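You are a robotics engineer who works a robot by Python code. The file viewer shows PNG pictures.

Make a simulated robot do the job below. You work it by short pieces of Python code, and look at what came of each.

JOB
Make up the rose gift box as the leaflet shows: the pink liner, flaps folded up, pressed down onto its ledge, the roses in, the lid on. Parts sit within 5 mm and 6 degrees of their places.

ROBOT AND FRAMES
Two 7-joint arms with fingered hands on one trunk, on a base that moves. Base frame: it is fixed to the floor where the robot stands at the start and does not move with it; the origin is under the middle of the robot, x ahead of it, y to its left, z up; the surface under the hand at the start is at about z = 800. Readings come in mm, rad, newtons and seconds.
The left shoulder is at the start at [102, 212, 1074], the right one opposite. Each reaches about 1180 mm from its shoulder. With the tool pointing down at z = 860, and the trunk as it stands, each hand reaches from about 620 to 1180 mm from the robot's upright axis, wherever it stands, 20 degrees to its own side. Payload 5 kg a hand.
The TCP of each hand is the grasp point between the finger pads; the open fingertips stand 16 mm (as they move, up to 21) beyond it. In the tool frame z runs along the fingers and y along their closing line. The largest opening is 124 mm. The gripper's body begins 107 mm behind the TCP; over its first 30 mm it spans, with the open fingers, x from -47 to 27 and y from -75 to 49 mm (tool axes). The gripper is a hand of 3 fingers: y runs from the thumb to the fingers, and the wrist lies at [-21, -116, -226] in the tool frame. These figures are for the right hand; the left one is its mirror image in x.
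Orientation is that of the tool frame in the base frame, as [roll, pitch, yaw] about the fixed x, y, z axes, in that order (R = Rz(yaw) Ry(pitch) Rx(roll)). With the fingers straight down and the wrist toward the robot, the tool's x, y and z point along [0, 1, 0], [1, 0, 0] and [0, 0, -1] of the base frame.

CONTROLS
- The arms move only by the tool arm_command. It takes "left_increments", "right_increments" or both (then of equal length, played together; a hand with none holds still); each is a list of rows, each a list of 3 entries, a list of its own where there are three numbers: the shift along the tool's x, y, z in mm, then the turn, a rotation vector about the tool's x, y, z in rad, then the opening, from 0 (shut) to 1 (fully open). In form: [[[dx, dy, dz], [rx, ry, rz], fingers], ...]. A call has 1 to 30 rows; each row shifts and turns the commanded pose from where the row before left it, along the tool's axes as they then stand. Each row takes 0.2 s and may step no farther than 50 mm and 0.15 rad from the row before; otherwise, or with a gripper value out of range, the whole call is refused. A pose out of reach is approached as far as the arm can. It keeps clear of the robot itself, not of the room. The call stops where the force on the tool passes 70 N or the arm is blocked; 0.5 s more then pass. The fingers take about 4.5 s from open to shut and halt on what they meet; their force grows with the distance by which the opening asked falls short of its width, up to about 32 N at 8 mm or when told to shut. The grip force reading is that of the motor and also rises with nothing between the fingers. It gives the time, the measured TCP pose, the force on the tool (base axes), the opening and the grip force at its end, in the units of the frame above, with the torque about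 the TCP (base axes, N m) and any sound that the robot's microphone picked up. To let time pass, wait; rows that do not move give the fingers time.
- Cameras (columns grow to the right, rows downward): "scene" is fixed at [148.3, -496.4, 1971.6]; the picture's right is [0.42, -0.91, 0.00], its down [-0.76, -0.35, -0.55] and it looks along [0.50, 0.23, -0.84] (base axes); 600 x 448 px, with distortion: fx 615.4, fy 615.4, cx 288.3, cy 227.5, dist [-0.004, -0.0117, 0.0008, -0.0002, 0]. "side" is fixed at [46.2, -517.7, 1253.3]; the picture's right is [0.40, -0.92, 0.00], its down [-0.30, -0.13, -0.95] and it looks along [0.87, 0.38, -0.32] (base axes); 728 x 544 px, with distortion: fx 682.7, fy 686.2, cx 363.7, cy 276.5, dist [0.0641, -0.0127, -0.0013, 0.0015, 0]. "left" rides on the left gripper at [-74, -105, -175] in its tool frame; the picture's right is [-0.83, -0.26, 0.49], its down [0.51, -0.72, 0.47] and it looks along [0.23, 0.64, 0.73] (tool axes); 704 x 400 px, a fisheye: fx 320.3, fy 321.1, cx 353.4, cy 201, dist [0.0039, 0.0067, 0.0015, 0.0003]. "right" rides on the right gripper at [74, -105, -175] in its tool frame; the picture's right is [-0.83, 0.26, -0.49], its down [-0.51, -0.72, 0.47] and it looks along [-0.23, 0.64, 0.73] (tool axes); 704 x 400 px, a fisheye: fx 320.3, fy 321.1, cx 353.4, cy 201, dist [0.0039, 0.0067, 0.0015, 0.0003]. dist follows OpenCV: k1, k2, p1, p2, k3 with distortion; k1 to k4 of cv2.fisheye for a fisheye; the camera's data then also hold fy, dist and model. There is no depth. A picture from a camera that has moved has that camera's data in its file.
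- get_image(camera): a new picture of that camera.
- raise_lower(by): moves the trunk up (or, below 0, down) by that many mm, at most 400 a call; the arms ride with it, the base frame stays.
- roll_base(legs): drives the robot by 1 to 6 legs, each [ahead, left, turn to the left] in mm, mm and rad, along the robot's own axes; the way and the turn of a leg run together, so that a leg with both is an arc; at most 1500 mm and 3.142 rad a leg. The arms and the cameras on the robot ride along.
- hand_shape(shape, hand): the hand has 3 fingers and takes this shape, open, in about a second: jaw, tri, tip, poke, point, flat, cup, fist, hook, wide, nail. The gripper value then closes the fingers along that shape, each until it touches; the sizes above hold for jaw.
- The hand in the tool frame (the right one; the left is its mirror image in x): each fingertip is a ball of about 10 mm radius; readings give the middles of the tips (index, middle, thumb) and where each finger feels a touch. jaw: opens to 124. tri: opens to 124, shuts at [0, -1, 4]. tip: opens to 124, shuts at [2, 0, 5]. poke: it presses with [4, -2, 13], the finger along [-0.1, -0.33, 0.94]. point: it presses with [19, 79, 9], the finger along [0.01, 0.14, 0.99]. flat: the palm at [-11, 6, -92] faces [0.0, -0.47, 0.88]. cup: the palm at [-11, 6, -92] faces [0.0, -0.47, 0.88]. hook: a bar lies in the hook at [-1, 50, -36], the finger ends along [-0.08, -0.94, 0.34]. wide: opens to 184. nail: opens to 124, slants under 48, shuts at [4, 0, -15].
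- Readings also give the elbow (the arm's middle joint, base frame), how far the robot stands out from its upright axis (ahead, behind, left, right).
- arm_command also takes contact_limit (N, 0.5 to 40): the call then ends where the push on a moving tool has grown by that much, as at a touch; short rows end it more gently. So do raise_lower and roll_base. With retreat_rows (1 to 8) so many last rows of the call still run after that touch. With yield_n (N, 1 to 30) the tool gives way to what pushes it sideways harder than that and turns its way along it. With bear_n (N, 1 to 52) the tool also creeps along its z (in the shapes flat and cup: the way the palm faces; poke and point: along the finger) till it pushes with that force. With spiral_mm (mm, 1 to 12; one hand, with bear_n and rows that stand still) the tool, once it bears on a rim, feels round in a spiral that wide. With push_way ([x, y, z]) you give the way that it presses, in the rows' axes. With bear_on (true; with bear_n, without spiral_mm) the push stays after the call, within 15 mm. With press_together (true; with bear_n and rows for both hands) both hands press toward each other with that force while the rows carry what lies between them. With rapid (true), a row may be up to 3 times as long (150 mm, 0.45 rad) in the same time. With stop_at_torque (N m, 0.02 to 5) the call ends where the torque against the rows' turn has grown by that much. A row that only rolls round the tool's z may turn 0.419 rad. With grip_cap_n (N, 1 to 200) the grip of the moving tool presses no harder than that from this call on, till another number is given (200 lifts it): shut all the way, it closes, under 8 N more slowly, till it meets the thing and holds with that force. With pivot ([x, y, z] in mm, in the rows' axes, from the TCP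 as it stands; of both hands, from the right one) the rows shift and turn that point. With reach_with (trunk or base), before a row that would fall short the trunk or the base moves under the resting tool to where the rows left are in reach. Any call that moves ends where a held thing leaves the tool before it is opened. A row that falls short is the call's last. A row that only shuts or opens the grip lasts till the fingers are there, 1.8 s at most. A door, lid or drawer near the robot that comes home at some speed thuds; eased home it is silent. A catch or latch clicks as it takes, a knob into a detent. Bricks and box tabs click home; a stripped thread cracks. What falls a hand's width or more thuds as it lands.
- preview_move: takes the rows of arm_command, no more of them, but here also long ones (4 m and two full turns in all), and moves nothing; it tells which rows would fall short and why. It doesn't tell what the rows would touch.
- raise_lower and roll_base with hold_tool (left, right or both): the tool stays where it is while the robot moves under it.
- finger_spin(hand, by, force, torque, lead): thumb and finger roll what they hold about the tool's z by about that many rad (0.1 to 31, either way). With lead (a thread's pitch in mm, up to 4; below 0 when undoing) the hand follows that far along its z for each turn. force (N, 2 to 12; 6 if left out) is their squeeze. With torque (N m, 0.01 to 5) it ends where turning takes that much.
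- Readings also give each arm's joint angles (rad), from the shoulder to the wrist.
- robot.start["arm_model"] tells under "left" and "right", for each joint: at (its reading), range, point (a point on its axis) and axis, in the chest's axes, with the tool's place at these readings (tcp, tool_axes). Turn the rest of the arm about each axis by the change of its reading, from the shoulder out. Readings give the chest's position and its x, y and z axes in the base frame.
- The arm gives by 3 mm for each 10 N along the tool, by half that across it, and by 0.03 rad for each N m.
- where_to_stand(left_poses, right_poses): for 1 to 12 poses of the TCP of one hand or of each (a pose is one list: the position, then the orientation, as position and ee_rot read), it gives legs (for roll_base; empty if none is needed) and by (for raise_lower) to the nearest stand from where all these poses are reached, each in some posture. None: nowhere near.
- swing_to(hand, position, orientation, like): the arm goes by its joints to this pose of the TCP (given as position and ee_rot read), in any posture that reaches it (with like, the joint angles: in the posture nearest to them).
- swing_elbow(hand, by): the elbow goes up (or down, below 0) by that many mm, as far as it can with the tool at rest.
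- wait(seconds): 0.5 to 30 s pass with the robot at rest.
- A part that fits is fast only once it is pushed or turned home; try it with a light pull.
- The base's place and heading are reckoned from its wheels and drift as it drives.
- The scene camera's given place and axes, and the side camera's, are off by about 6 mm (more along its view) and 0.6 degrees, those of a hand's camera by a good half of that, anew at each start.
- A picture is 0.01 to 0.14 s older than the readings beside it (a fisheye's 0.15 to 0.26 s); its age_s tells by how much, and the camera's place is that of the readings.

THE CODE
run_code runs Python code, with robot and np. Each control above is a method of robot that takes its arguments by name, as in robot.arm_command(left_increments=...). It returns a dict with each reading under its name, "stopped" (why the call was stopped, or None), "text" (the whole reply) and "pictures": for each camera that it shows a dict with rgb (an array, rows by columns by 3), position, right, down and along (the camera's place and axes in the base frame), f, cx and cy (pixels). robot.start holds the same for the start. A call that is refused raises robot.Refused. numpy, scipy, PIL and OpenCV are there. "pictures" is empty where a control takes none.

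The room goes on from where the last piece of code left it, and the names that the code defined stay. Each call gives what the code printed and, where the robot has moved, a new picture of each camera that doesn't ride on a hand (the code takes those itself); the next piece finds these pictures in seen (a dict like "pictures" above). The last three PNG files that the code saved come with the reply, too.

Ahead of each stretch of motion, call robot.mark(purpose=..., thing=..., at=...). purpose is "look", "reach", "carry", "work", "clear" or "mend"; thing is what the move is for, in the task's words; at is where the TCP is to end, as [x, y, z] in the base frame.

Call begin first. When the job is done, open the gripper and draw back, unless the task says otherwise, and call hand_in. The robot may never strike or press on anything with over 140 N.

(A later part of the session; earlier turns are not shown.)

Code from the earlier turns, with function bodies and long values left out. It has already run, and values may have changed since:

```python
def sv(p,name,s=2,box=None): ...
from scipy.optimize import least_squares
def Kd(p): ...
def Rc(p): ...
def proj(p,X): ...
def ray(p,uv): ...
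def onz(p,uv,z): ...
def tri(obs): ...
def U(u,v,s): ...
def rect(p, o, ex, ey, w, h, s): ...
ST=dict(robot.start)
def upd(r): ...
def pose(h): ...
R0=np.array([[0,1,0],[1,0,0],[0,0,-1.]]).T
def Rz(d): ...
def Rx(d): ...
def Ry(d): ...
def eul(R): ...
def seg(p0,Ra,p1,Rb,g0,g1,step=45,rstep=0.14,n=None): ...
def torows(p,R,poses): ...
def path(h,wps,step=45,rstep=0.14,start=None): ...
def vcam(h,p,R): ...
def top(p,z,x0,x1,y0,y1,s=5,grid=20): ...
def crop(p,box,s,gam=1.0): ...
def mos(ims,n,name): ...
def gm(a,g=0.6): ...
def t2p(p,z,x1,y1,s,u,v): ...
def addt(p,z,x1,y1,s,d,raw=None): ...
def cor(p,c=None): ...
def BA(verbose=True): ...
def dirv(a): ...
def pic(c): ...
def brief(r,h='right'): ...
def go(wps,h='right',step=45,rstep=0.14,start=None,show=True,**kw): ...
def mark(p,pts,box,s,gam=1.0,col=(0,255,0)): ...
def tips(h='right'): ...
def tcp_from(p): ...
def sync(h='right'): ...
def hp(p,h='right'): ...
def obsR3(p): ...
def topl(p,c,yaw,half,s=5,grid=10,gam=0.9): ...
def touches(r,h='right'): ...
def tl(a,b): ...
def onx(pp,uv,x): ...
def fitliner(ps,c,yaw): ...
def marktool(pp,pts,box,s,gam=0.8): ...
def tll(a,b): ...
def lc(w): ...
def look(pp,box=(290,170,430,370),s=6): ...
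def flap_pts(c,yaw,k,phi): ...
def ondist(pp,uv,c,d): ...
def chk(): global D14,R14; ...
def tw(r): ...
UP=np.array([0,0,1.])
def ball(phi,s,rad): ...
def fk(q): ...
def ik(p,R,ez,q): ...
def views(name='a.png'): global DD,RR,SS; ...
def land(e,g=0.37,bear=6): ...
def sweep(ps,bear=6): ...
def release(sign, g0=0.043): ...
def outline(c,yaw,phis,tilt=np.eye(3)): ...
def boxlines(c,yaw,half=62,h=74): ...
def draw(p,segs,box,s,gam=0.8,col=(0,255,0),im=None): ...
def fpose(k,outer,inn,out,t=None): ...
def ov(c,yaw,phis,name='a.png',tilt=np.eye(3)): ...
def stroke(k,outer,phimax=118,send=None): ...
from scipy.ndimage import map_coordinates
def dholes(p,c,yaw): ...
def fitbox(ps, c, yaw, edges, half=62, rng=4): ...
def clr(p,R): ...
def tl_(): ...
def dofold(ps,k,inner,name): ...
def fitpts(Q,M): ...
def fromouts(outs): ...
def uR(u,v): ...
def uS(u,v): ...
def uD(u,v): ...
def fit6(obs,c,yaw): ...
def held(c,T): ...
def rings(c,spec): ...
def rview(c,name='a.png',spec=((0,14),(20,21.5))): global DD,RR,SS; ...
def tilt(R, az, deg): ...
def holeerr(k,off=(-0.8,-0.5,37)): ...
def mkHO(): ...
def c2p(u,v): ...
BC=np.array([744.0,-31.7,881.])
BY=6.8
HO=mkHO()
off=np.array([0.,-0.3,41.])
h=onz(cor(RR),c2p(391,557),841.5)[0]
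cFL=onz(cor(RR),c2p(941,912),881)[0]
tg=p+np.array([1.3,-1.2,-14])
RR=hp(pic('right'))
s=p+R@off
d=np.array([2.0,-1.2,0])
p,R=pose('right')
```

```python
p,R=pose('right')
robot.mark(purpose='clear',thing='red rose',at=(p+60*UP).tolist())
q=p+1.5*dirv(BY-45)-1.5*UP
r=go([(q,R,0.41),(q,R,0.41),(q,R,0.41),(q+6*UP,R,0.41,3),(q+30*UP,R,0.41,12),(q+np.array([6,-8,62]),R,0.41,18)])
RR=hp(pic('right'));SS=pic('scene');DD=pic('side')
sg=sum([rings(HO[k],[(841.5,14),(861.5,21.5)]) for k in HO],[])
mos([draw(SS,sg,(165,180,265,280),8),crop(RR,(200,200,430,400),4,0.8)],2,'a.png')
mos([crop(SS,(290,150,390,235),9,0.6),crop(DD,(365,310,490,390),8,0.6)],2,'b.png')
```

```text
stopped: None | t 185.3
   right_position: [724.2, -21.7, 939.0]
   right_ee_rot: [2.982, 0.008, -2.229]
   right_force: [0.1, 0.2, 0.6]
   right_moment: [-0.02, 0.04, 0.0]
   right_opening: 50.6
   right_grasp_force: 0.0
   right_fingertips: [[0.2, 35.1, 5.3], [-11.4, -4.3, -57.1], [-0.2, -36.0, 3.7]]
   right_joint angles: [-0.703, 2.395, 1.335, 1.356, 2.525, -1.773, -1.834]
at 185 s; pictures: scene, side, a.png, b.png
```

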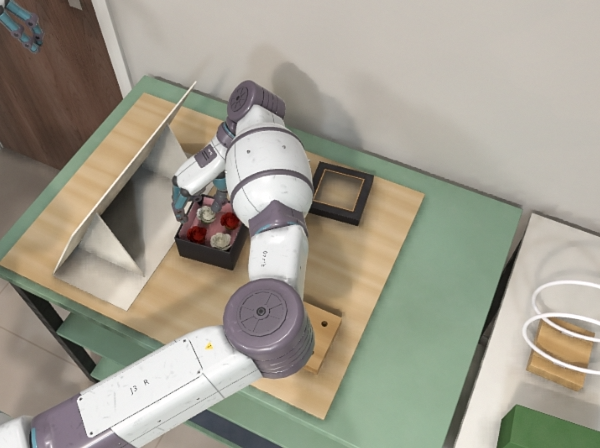

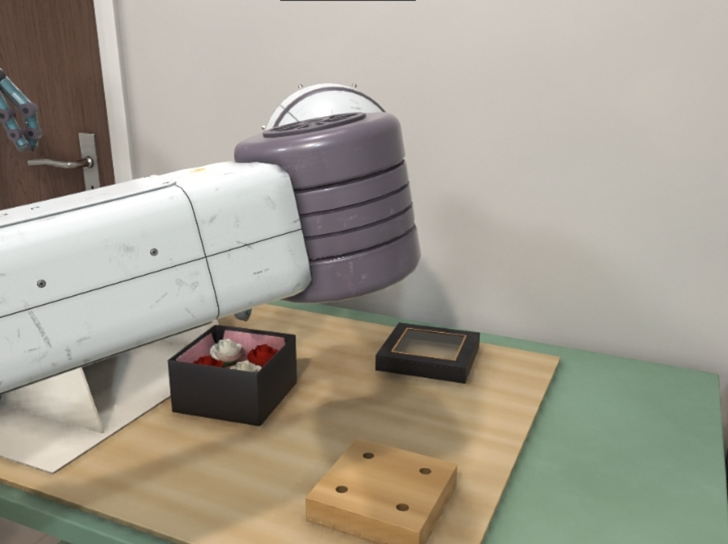

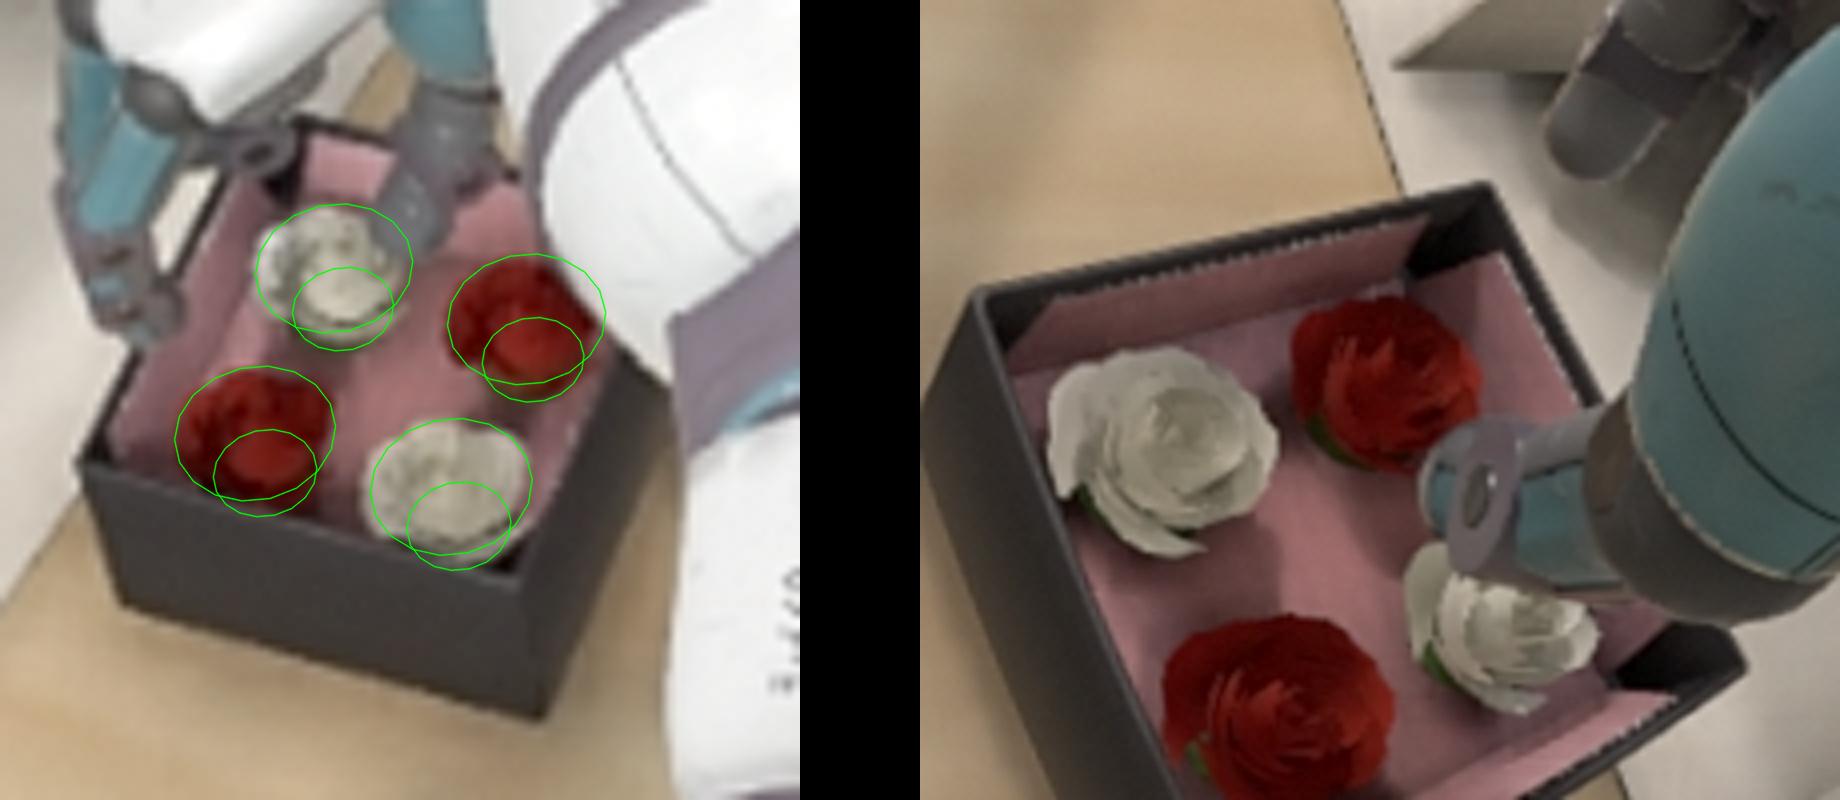

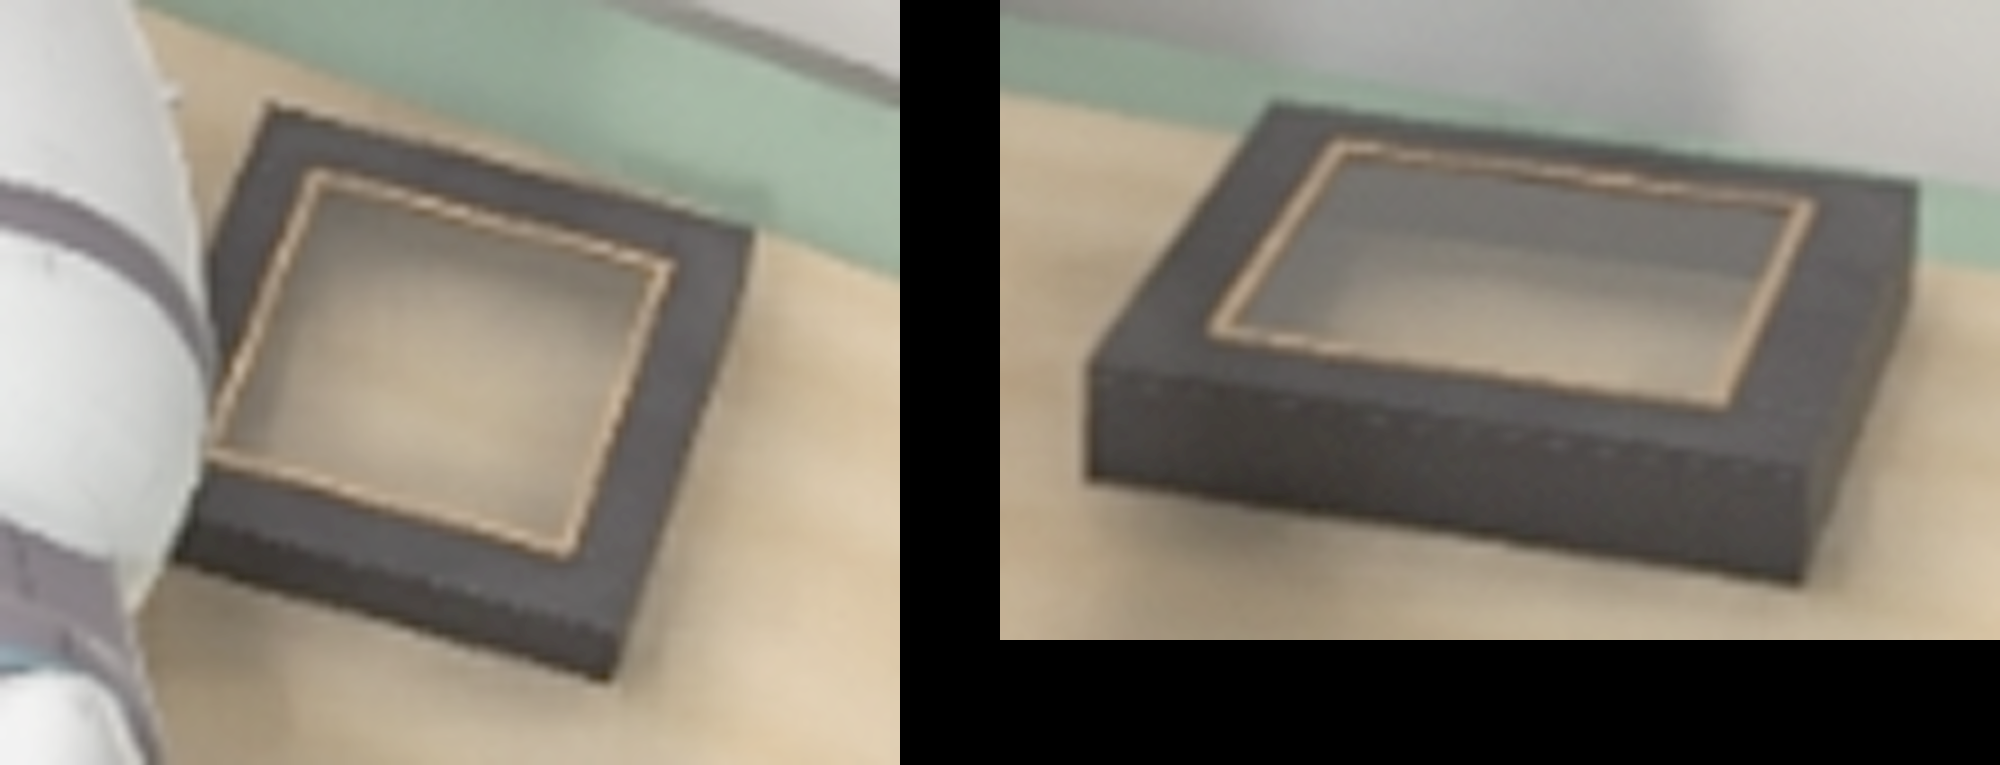

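```python
def edgeobs(p,c,yaw,half,hh,edges,rng=3,dark=75,n=24,u0=.06,u1=.94):
    obs=[];cp=cor(p);g=(p['rgb'].astype(float).mean(2));cen=proj(cp,c-hh/2*UP)[0]
    for e in edges:
        for u in np.linspace(u0,u1,n if e[1]!='v' else 6):
            uv=proj(cp,ept(c,yaw,half,hh,e,u))[0];t=proj(cp,ept(c,yaw,half,hh,e,u+.01))[0]-uv;t/=np.linalg.norm(t);nn=np.array([-t[1],t[0]])
            if nn@(uv-cen)<0:nn=-nn
            ss=np.arange(-rng-2,rng+2.01,.25);v=map_coordinates(g,[uv[1]+ss*nn[1],uv[0]+ss*nn[0]],order=1)
            d=np.gradient(v);i=d[8:-8].argmax()+8
            if v[i-8]<dark and v[i+8]-v[i-8]>35:
                w=np.clip(d[i-4:i+5],0,None);obs.append((cp,e,u,uv+nn*(ss[i-4:i+5]@w/w.sum()),nn))
    return obs
def ept(c,yaw,half,hh,e,u):
    k,kind=e;a=c+half*1.41421*dirv(yaw+45+90*k);b=c+half*1.41421*dirv(yaw+135+90*k)
    if kind=='b': return a+(b-a)*u-hh*UP
    if kind=='t': return a+(b-a)*u
    return a-hh*u*UP
EA=[(1,'b'),(2,'b'),(1,'v'),(3,'v'),(3,'t'),(0,'t')]
def fitfull(ps,c,yaw,half,hh,zb=807.4):
    for it in range(2):
        obs=sum([edgeobs(p,c,yaw,half,hh,EA) for p in ps],[])
        f=lambda x:np.array([(proj(cp,ept(np.array([x[0],x[1],zb+x[4]]),x[2],x[3],x[4],e,u))[0]-q)@n for cp,e,u,q,n in obs])
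        s=least_squares(f,[c[0],c[1],yaw,half,hh],loss='cauchy',f_scale=0.4);x=s.x
        c=np.array([x[0],x[1],zb+x[4]]);yaw,half,hh=x[2:]
    return c,yaw,half,hh,len(obs),np.median(abs(s.fun))
print(fitfull([SS,DD],np.array([966,-232.5,832.]),5.8,66,24.5))
print(fitfull([SS,DD],BC,BY,62,73.6))
LC,LY,LH,LHH=fitfull([SS,DD],np.array([966,-232.5,832.]),5.8,66,24.5)[:4]
p,R=pose('right')
for dy in (90,0):
    Rl=Rz(LY+dy)@R0;Rb=Rz(BY+dy)@R0
    ps=[(np.array([LC[0],LC[1],900]),Rl,1),(np.array([LC[0],LC[1],820]),Rl,1),(np.array([LC[0],LC[1],930]),Rl,1),(np.array([BC[0],BC[1],930]),Rb,1),(np.array([BC[0],BC[1],868]),Rb,1)]
    print(dy,robot.preview_move(right_increments=torows(p,R,ps))['text'],clr(ps[3][0],Rb),clr(ps[4][0],Rb))
```

```text
(array([ 967.73, -232.48,  831.97]), np.float64(5.833197931998836), np.float64(66.73268675344286), np.float64(24.57360945625827), 197, np.float64(0.10789021895798612))
(array([743.87, -31.61, 880.96]), np.float64(7.032029412626969), np.float64(62.22624540892689), np.float64(73.56403838019413), 173, np.float64(0.10586281514978453))
90 right hand would fall short: row 1, 2, 3, 4 (row 1: joint 2 at its end (1 is at the shoulder); short by 94.0 mm and 0.244 rad; another posture of the arm reaches the last pose; with reach_with the robot looks for a place from which the rows are in reach)
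right fingertips at the last pose, as now bent (base frame): [[739.0, 2.0, 863.0], [756.0, -35.0, 925.0], [748.0, -68.0, 864.0]] 66.9 95.5
0 every row is in reach
right fingertips at the last pose, as now bent (base frame): [[778.0, -27.0, 863.0], [741.0, -45.0, 925.0], [708.0, -36.0, 864.0]] 106.2 104.6
at 185 s; pictures: scene, side
```

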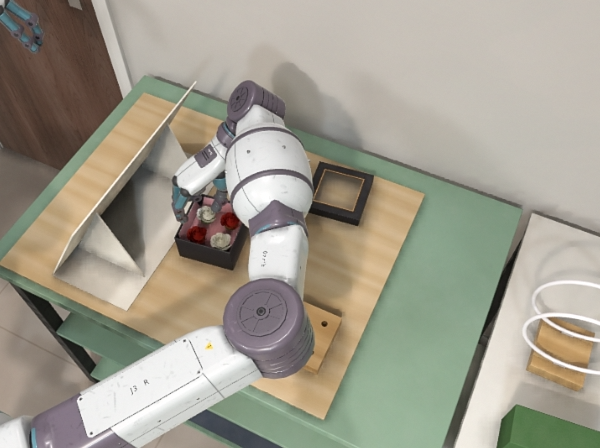

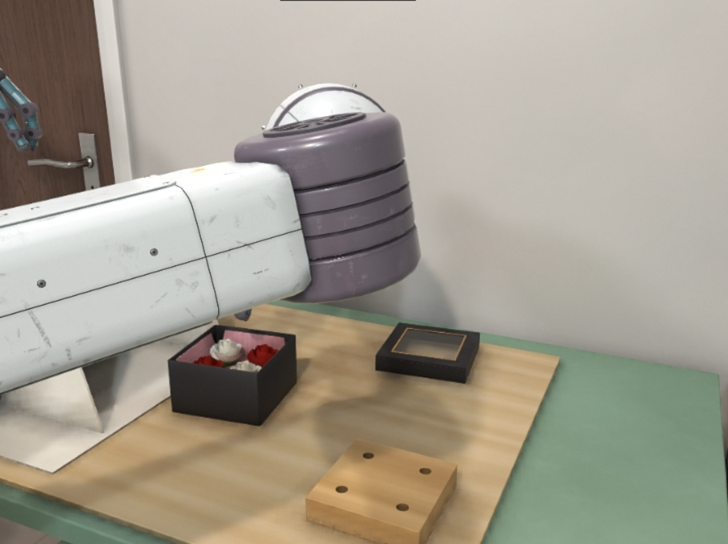

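```python
BC=np.array([743.9,-31.6,881.]);BY=6.9
Rl=Rz(LY)@R0;p,R=pose('right');tg=np.array([LC[0],LC[1],892.])
wps=[(p+np.array([22,-30,8]),Rz(BY+127)@R0,1.0),(tg+np.array([-12,8,18]),Rz(LY+7)@R0,1.0),(tg,Rl,1.0,12)]
rows=path('right',wps,rstep=0.148);t=robot.preview_move(right_increments=rows)['text'];print(len(rows),t)
assert t.startswith('every row')
robot.mark(purpose='reach',thing='lid',at=[LC[0],LC[1],824.])
r=go(wps,rstep=0.148)
if r['stopped'] is None:
    r=upd(robot.hand_shape(shape='wide',hand='right'));brief(r)
RR=hp(pic('right'));SS=pic('scene');DD=pic('side')
mos([draw(RR,boxlines(LC,LY,LH,LHH),(180,130,480,400),3),draw(SS,sg,(165,180,265,280),8)],2,'a.png')
```

```text
19 every row is in reach
right fingertips at the last pose, as now bent (base frame): [[1002.0, -229.0, 887.0], [964.0, -245.0, 949.0], [931.0, -237.0, 888.0]]
stopped: None | t 189.5
   right_position: [966.1, -230.8, 894.2]
   right_ee_rot: [-3.137, -0.001, 1.671]
   right_force: [-0.1, 0.4, -1.0]
   right_moment: [0.01, -0.01, 0.01]
   right_opening: 116.8
   right_grasp_force: 0.0
   right_fingertips: [[0.9, 68.9, 3.8], [-11.4, -4.3, -57.1], [1.0, -73.6, 2.2]]
   right_joint angles: [-0.443, 2.354, 0.775, 1.223, 1.925, -0.67, 0.208]
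stopped: None | t 190.5
   right_position: [965.7, -231.0, 894.5]
   right_ee_rot: [-3.138, 0.001, 1.672]
   right_force: [-0.2, -0.3, 0.3]
   right_moment: [0.0, 0.02, 0.0]
   right_opening: 181.6
   right_grasp_force: 0.1
   right_fingertips: [[8.4, 100.4, -18.3], [-15.9, 93.8, -14.9], [0.1, -101.8, -17.0]]
   right_joint angles: [-0.443, 2.354, 0.773, 1.225, 1.922, -0.668, 0.209]
at 190 s; pictures: scene, side, a.png
```

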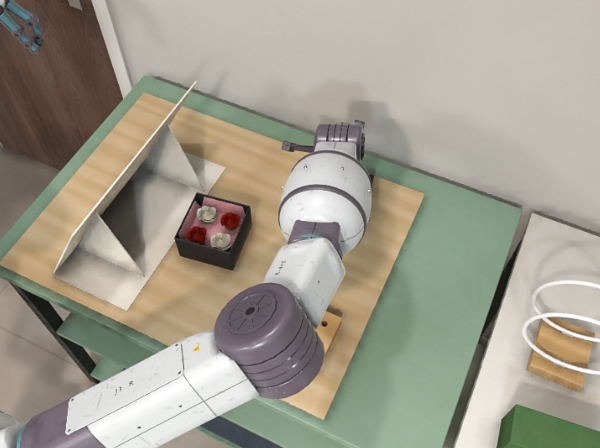

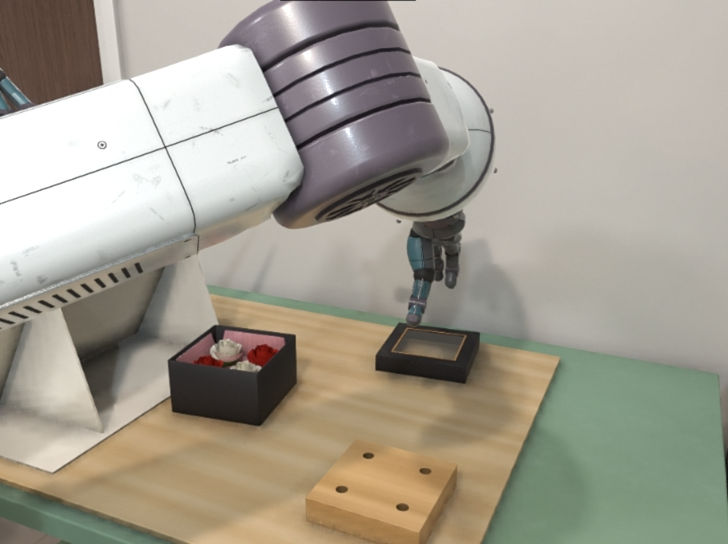

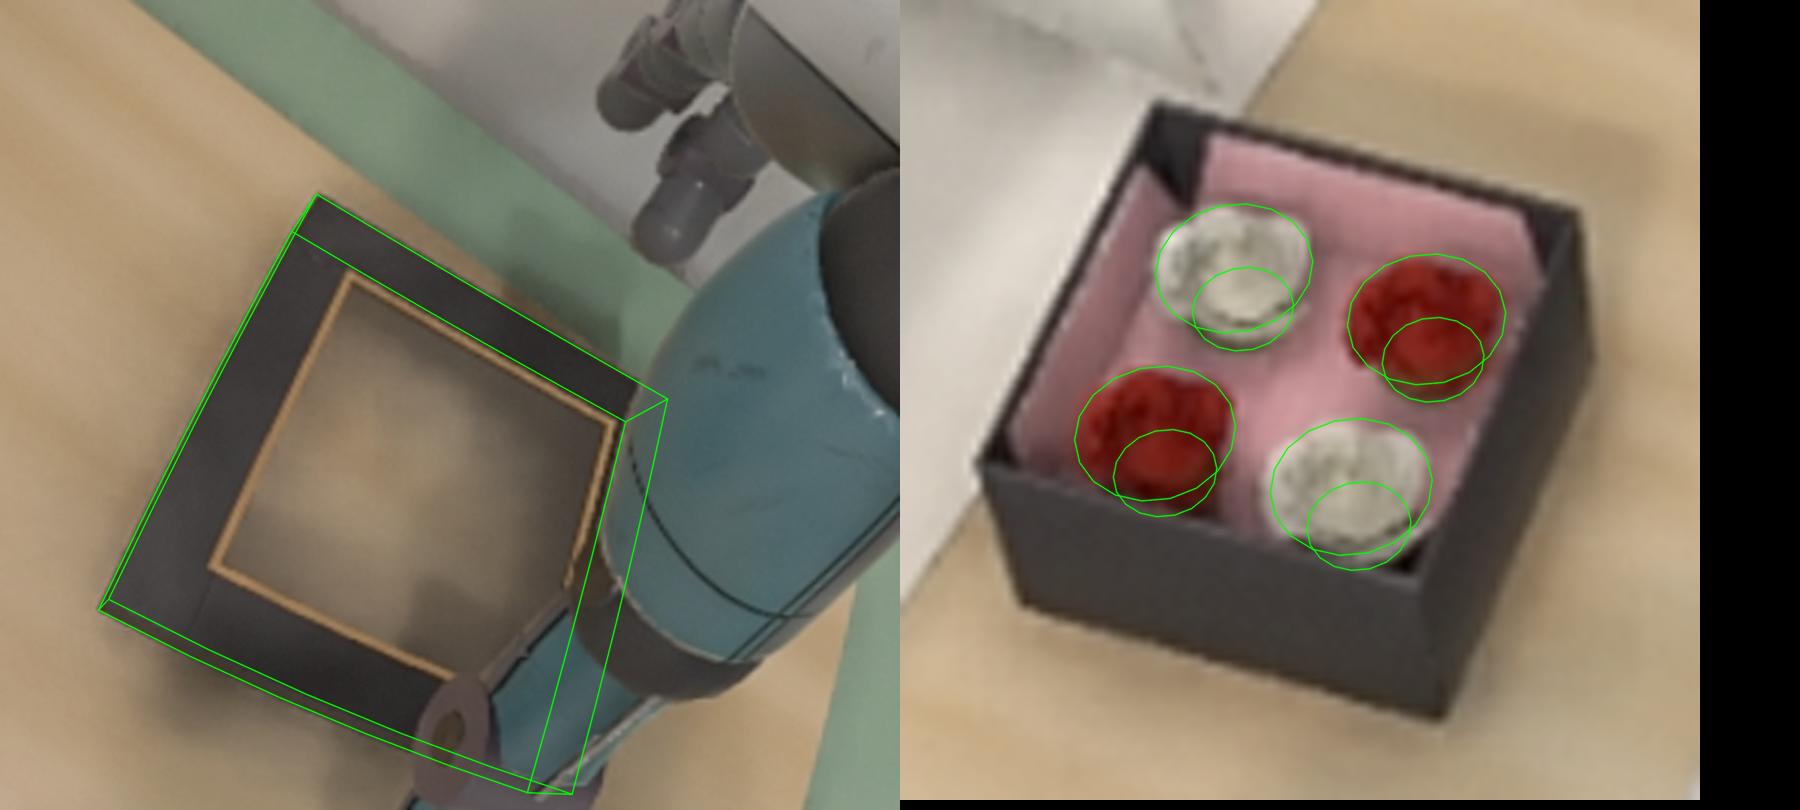

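```python
c=np.array([967.0,-231.3,0])
r=go([(c+852*UP,Rl,0.86,15),(c+832*UP,Rl,0.86,10),(c+825*UP,Rl,0.86,4)],grip_cap_n=10)
print(tips())
RR=hp(pic('right'));SS=pic('scene');DD=pic('side')
mos([draw(RR,boxlines(LC,LY,LH,LHH),(180,130,480,400),3),crop(DD,(365,290,490,390),8,0.6)],2,'a.png')
```

```text
stopped: None | t 192.4
   right_position: [967.3, -233.1, 823.8]
   right_ee_rot: [-3.134, 0.002, 1.671]
   right_force: [-2.1, -0.4, 3.2]
   right_moment: [-0.03, 0.28, 0.01]
   right_opening: 157.6
   right_grasp_force: 0.1
   right_fingertips: [[7.8, 88.6, -7.3], [-15.8, 89.4, -6.3], [0.3, -90.1, -8.1]]
   right_touch: [-, -, [0.3, -80.9, -8.0]]
   right_joint angles: [-0.534, 2.363, 0.763, 1.211, 1.902, -0.583, 0.223]
[[1054.73 -216.46  830.41]
 [1057.88 -239.86  829.45]
 [ 877.68 -241.79  832.58]]
at 192 s; pictures: scene, side, a.png
```

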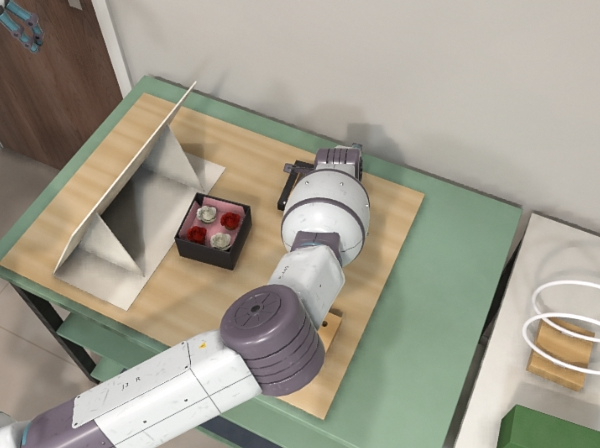

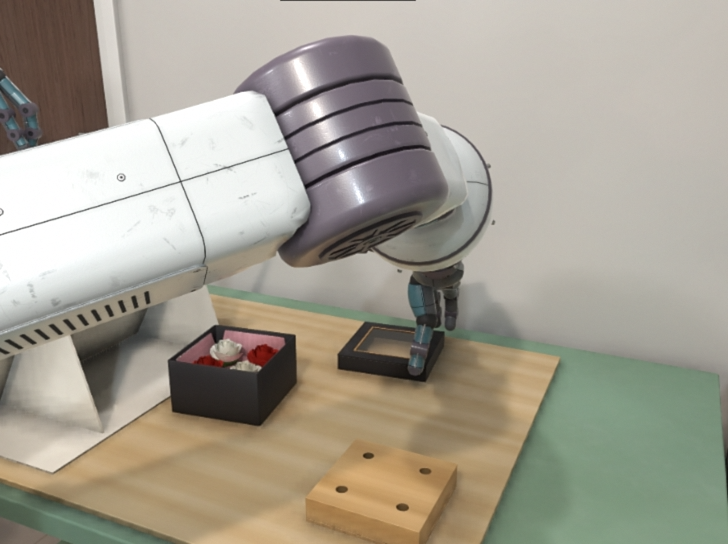

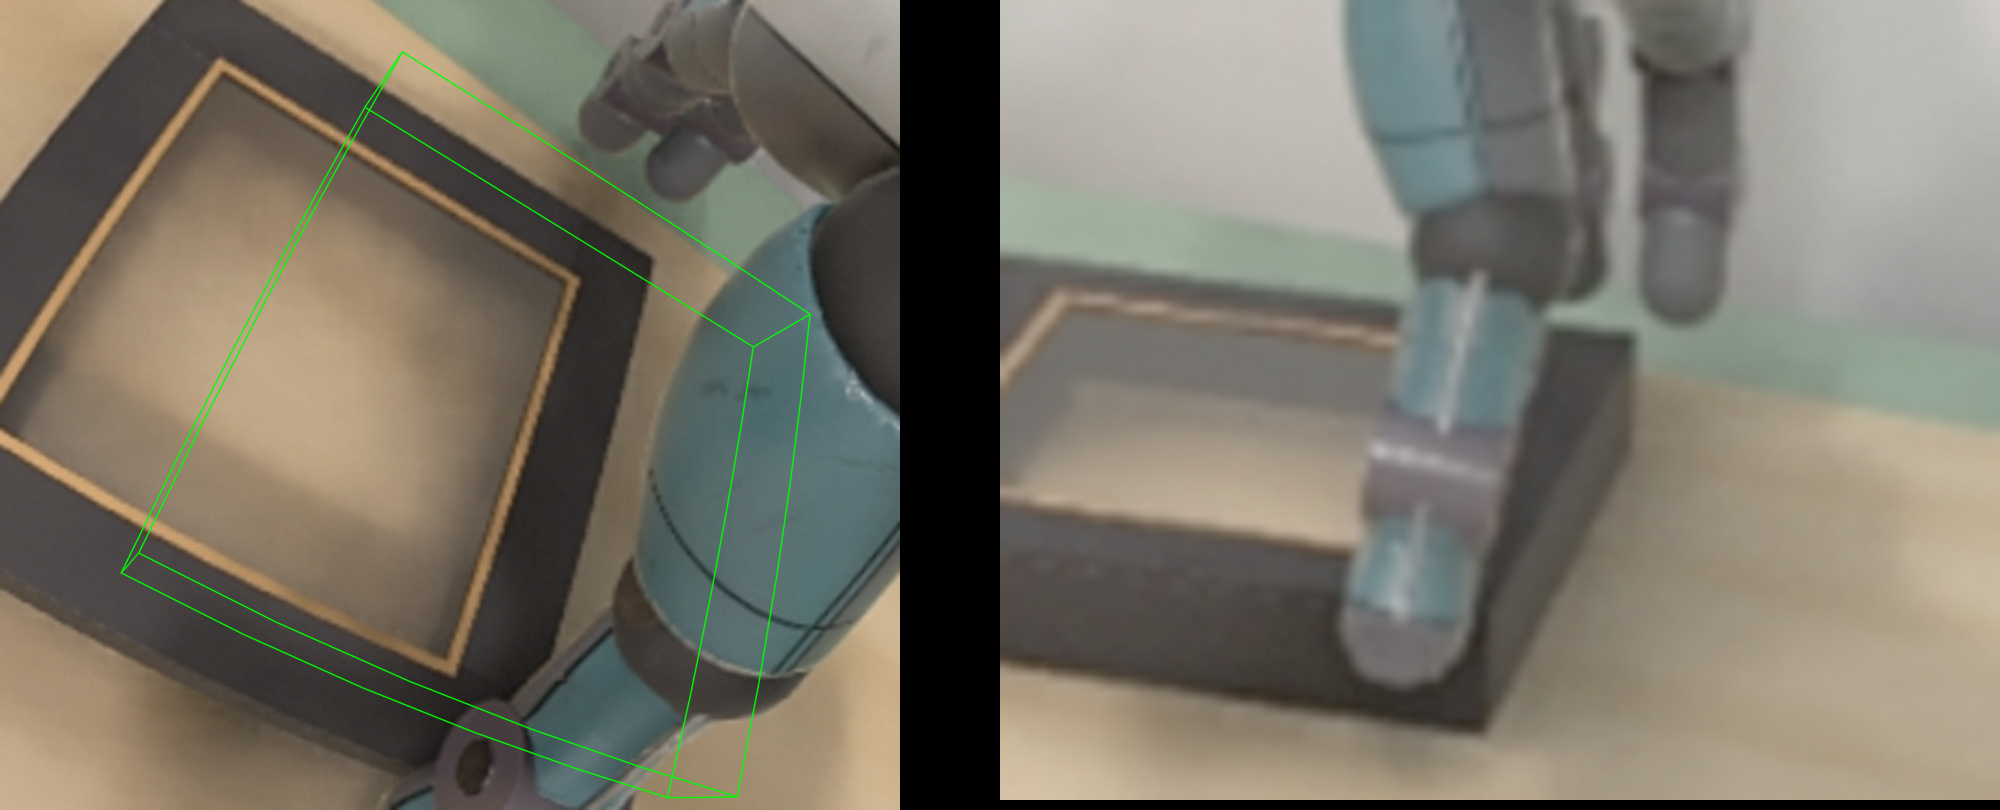

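```python
print(ST['text'])
def c3(u,v): return (180+u/3-1/3,130+v/3-1/3)
gc=np.array([onz(cor(RR),c3(*uv),832)[0] for uv in((221,64),(574,285),(452,669))]);print(gc)
c0=(gc[0]+gc[2])/2;y0=np.degrees(np.arctan2(*(gc[1]-gc[2])[[1,0]]));print(c0,y0)
print(fitfull([DD],c0,y0,LH,LHH))
RR2=hp(pic('right'));SS=pic('scene');DD=pic('side')
print(fitfull([SS,DD],BC,BY,62,73.6))
mos([draw(RR2,boxlines(c0,y0,LH,LHH),(120,100,480,400),2.5),draw(DD,boxlines(c0,y0,LH,LHH),(330,300,470,390),7)],2,'a.png')
```

```text
clock: 192.4
left_position: [838.2, 493.6, 1105.3]
left_ee_rot: [3.137, -0.002, 0.386]
left_force: [-0.4, -0.8, -0.6]
left_moment: [-0.01, 0.02, -0.02]
left_opening: 123.8
left_grasp_force: 0.0
left_shape: jaw
left_fingertips: [[-9.1, 70.4, 3.5], [16.7, 71.2, 5.2], [-0.2, -72.1, 2.6]]
left_joint angles: [2.049, 0.675, -0.62, 1.274, 1.576, -1.813, -0.6]
left_elbow: [489.2, 693.3, 1043.3]
right_position: [967.3, -233.1, 823.8]
right_ee_rot: [-3.134, 0.002, 1.671]
right_force: [-2.1, -0.4, 3.2]
right_moment: [-0.03, 0.28, 0.01]
right_opening: 157.6
right_grasp_force: 0.1
right_shape: wide
right_fingertips: [[7.8, 88.6, -7.3], [-15.8, 89.4, -6.3], [0.3, -90.1, -8.1]]
right_touch: [-, -, [0.3, -80.9, -8.0]]
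right_joint angles: [-0.534, 2.363, 0.763, 1.211, 1.902, -0.583, 0.223]
right_elbow: [444.5, -331.0, 1188.0]
right joints allow a turn about the tool's z of: [1.571, -1.047]
trunk travel left (down, up): [-266.0, 298.0]
robot x, y, heading: [3.0, 200.3, 0.002]
stands out: [1078.0, 299.0, 588.0, 623.0]
chest position: [86.7, 199.4, 1088.8]
chest axes: [[0.8027, -0.0004, -0.5964], [0.0004, 1.0, -0.0001], [0.5964, -0.0001, 0.8027]]
[[ 990.93 -129.05  832.  ]
 [ 998.92 -223.65  832.  ]
 [ 905.99 -232.66  832.  ]]
[ 948.46 -180.85  832.  ] 5.536545147073023
(array([ 947.9 , -180.03,  832.4 ]), np.float64(5.766674637290978), np.float64(66.49371844949728), np.float64(24.998893325010258), 78, np.float64(0.09117885148555423))
(array([743.96, -31.55, 880.91]), np.float64(7.007498906951373), np.float64(62.28045834818899), np.float64(73.51220261870316), 193, np.float64(0.10695632042973693))
at 192 s; pictures: a.png
```

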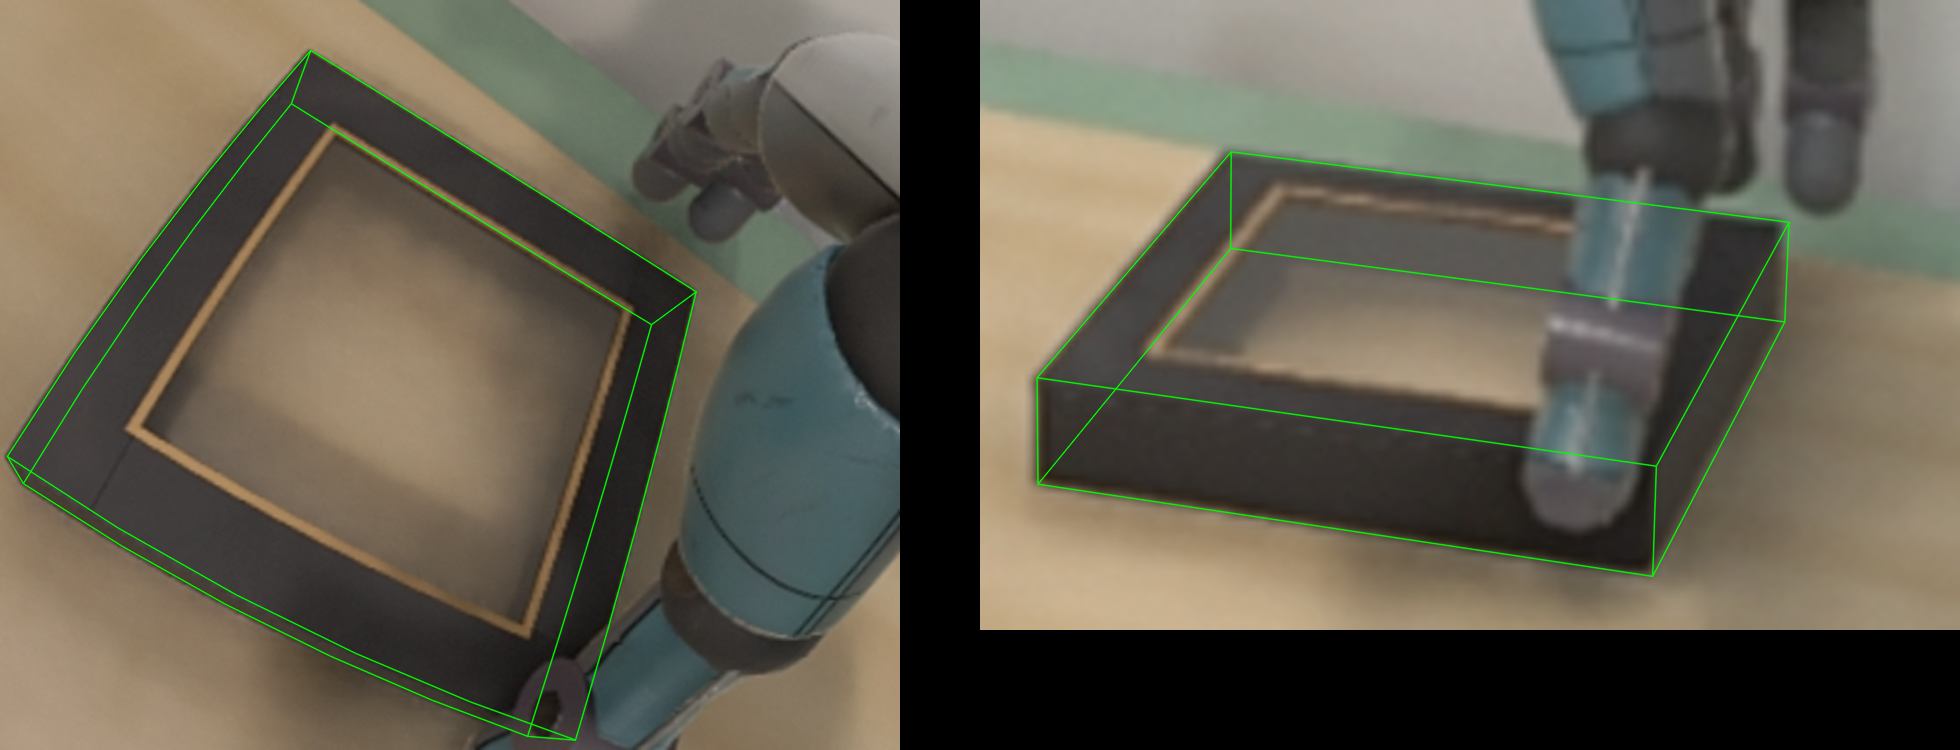

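```python
LC=np.array([948.2,-180.4,832.]);LY=5.7;Rl=Rz(LY)@R0
p,R=pose('right');tg=LC+1.5*dirv(LY+90)+0.5*dirv(LY);tg[2]=822.0
wps=[(p-9*dirv(LY)+2*UP,Rl,0.86,9.5),(p-13*dirv(LY)+14*dirv(LY+90)+2*UP,Rl,0.86,15),(tg-6*dirv(LY+90)+UP,Rl,0.86,18),(tg,Rl,0.86,7)]
t=robot.preview_move(right_increments=path('right',wps))['text'];print(t)
Rb=Rz(BY)@R0
print(robot.preview_move(right_increments=torows(p,R,[(tg,Rl,1),(tg+100*UP,Rl,1),(BC+50*UP,Rb,1),(BC-12*UP,Rb,1)]))['text'])
assert t.startswith('every row')
robot.mark(purpose='mend',thing='lid',at=tg.tolist())
r=go(wps);print(tips())
RR=hp(pic('right'));SS=pic('scene');DD=pic('side')
mos([draw(RR,boxlines(LC,LY,LH,LHH),(120,100,480,400),2.5),draw(DD,boxlines(LC,LY,LH,LHH),(330,300,470,390),7)],2,'a.png')
```

```text
every row is in reach
right fingertips at the last pose, as now bent (base frame): [[1038.0, -163.0, 828.0], [1040.0, -186.0, 827.0], [860.0, -188.0, 827.0]]
every row is in reach
right fingertips at the last pose, as now bent (base frame): [[832.0, -14.0, 873.0], [835.0, -37.0, 872.0], [655.0, -43.0, 873.0]]
stopped: None | t 193.9
   right_position: [949.7, -178.6, 819.7]
   right_ee_rot: [3.134, -0.003, 1.671]
   right_force: [-0.1, 0.3, 0.1]
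   right_moment: [-0.05, -0.03, 0.02]
   right_opening: 157.5
   right_grasp_force: 0.1
   right_fingertips: [[8.5, 89.1, -7.4], [-15.8, 89.4, -6.3], [0.3, -90.1, -8.1]]
   right_joint angles: [-0.463, 2.396, 0.672, 1.36, 1.768, -0.508, 0.463]
[[1037.45 -161.26  827.8 ]
 [1040.18 -185.4   826.63]
 [ 859.97 -187.34  827.12]]
at 194 s; pictures: scene, side, a.png
```

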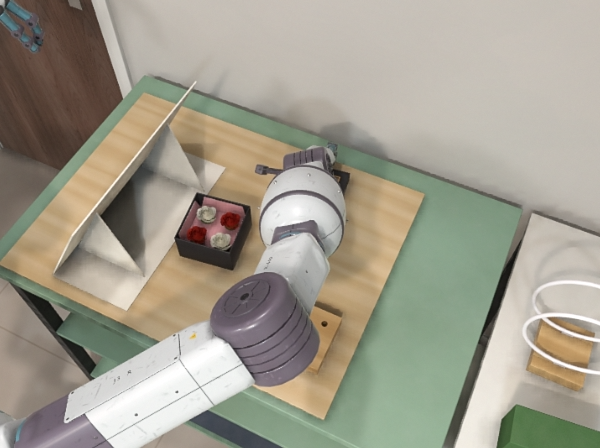

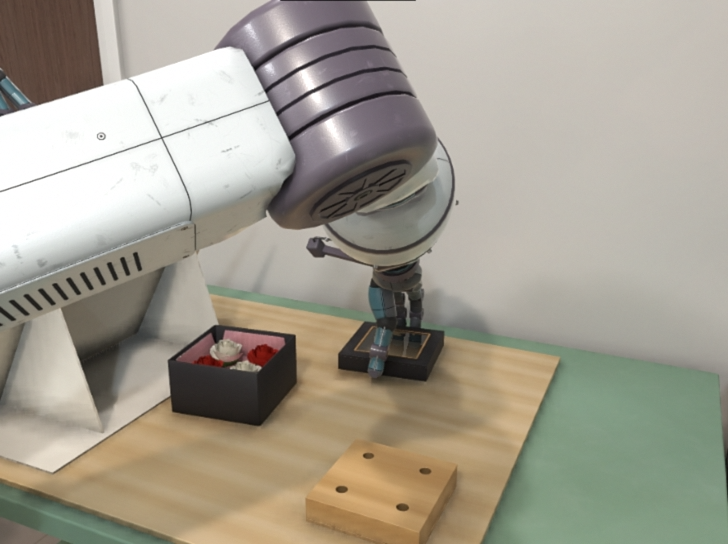

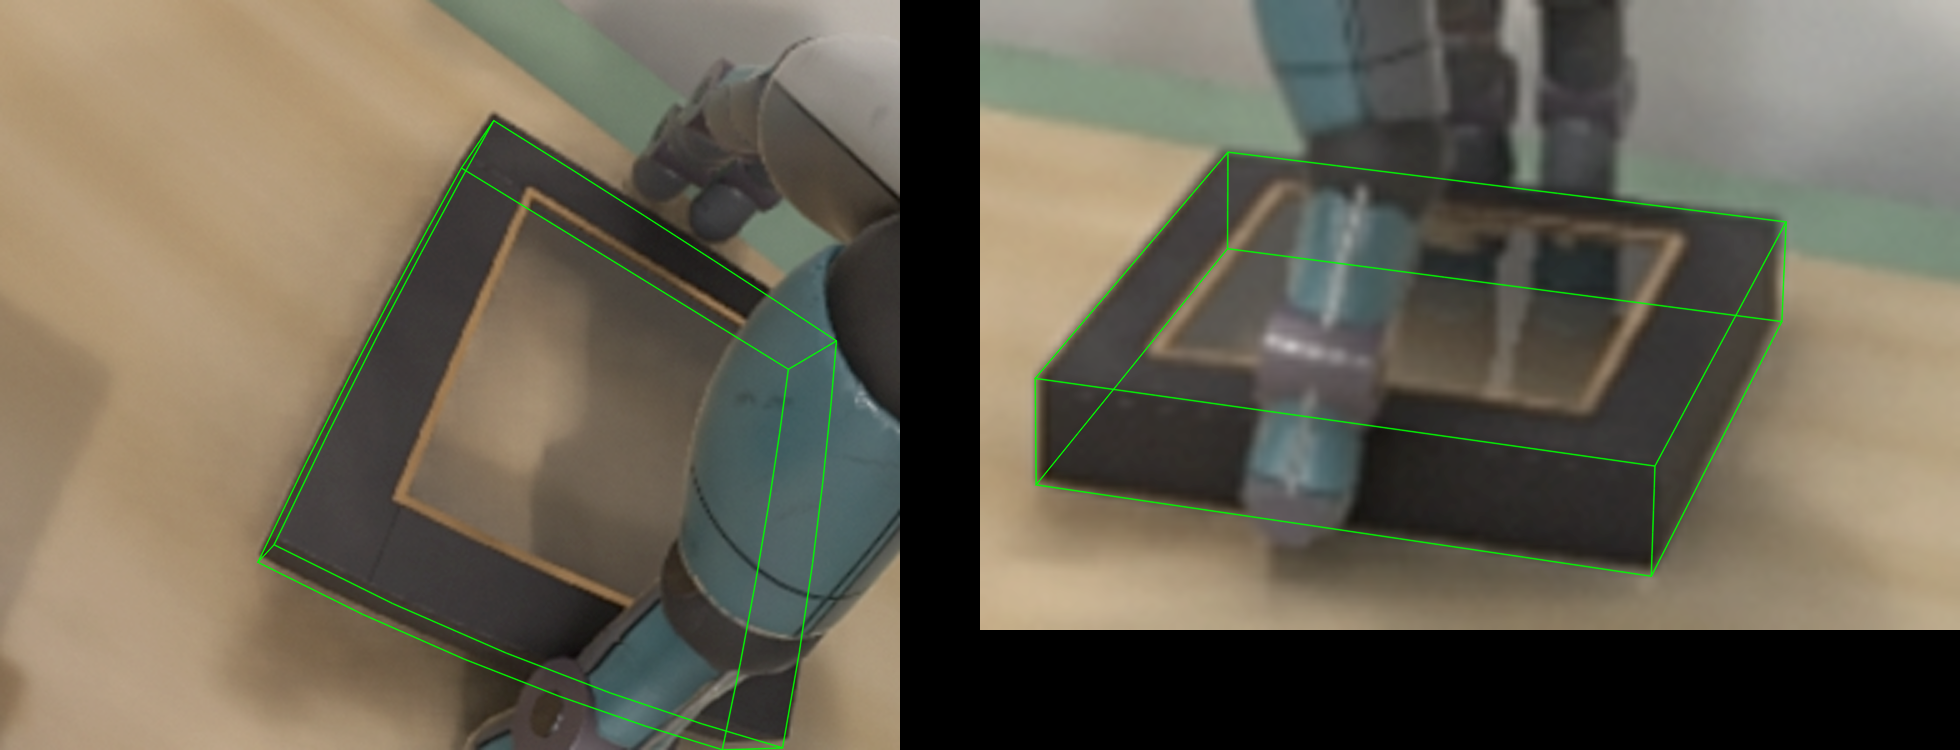

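```python
p,R=pose('right')
robot.mark(purpose='reach',thing='lid',at=(p+2*UP).tolist())
r=upd(robot.arm_command(right_increments=[[[0,0,-2.2],[0,0,0],0.83],[[0,0,0],[0,0,0],0.6]],grip_cap_n=10));brief(r);print(tw(r),tips())
RR=hp(pic('right'));SS=pic('scene');DD=pic('side');RRg=RR
print(fitfull([DD],LC,LY,LH,LHH))
mos([draw(RR,boxlines(LC,LY,LH,LHH),(120,100,480,400),2.5),draw(DD,boxlines(LC,LY,LH,LHH),(330,300,470,390),7)],2,'a.png')
```

```text
stopped: None | t 195.5
   right_position: [948.9, -178.1, 822.9]
   right_ee_rot: [3.127, -0.006, 1.673]
   right_force: [-2.0, -0.4, 3.1]
   right_moment: [0.07, -0.11, -0.03]
   right_opening: 128.9
   right_grasp_force: 9.9
   right_fingertips: [[9.0, 77.1, 2.6], [-16.3, 73.2, 3.4], [0.2, -77.3, 0.2]]
   right_touch: [[9.1, 66.5, -8.2], [-16.7, 65.9, 3.3], [1.0, -68.4, -9.7]]
   right_joint angles: [-0.457, 2.395, 0.672, 1.363, 1.766, -0.508, 0.463]
[array([1014.  , -162.33,  832.12]), array([1016.2 , -187.97,  820.46]), array([ 880.63, -184.15,  831.61])] [[1024.71 -161.27  821.48]
 [1023.42 -186.83  820.47]
 [ 871.99 -185.78  821.57]]
(array([ 948.42, -179.18,  831.49]), np.float64(6.210748415603132), np.float64(66.95440549243804), np.float64(24.09068920578208), 89, np.float64(0.06940531767638845))
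at 196 s; pictures: scene, side, a.png
```

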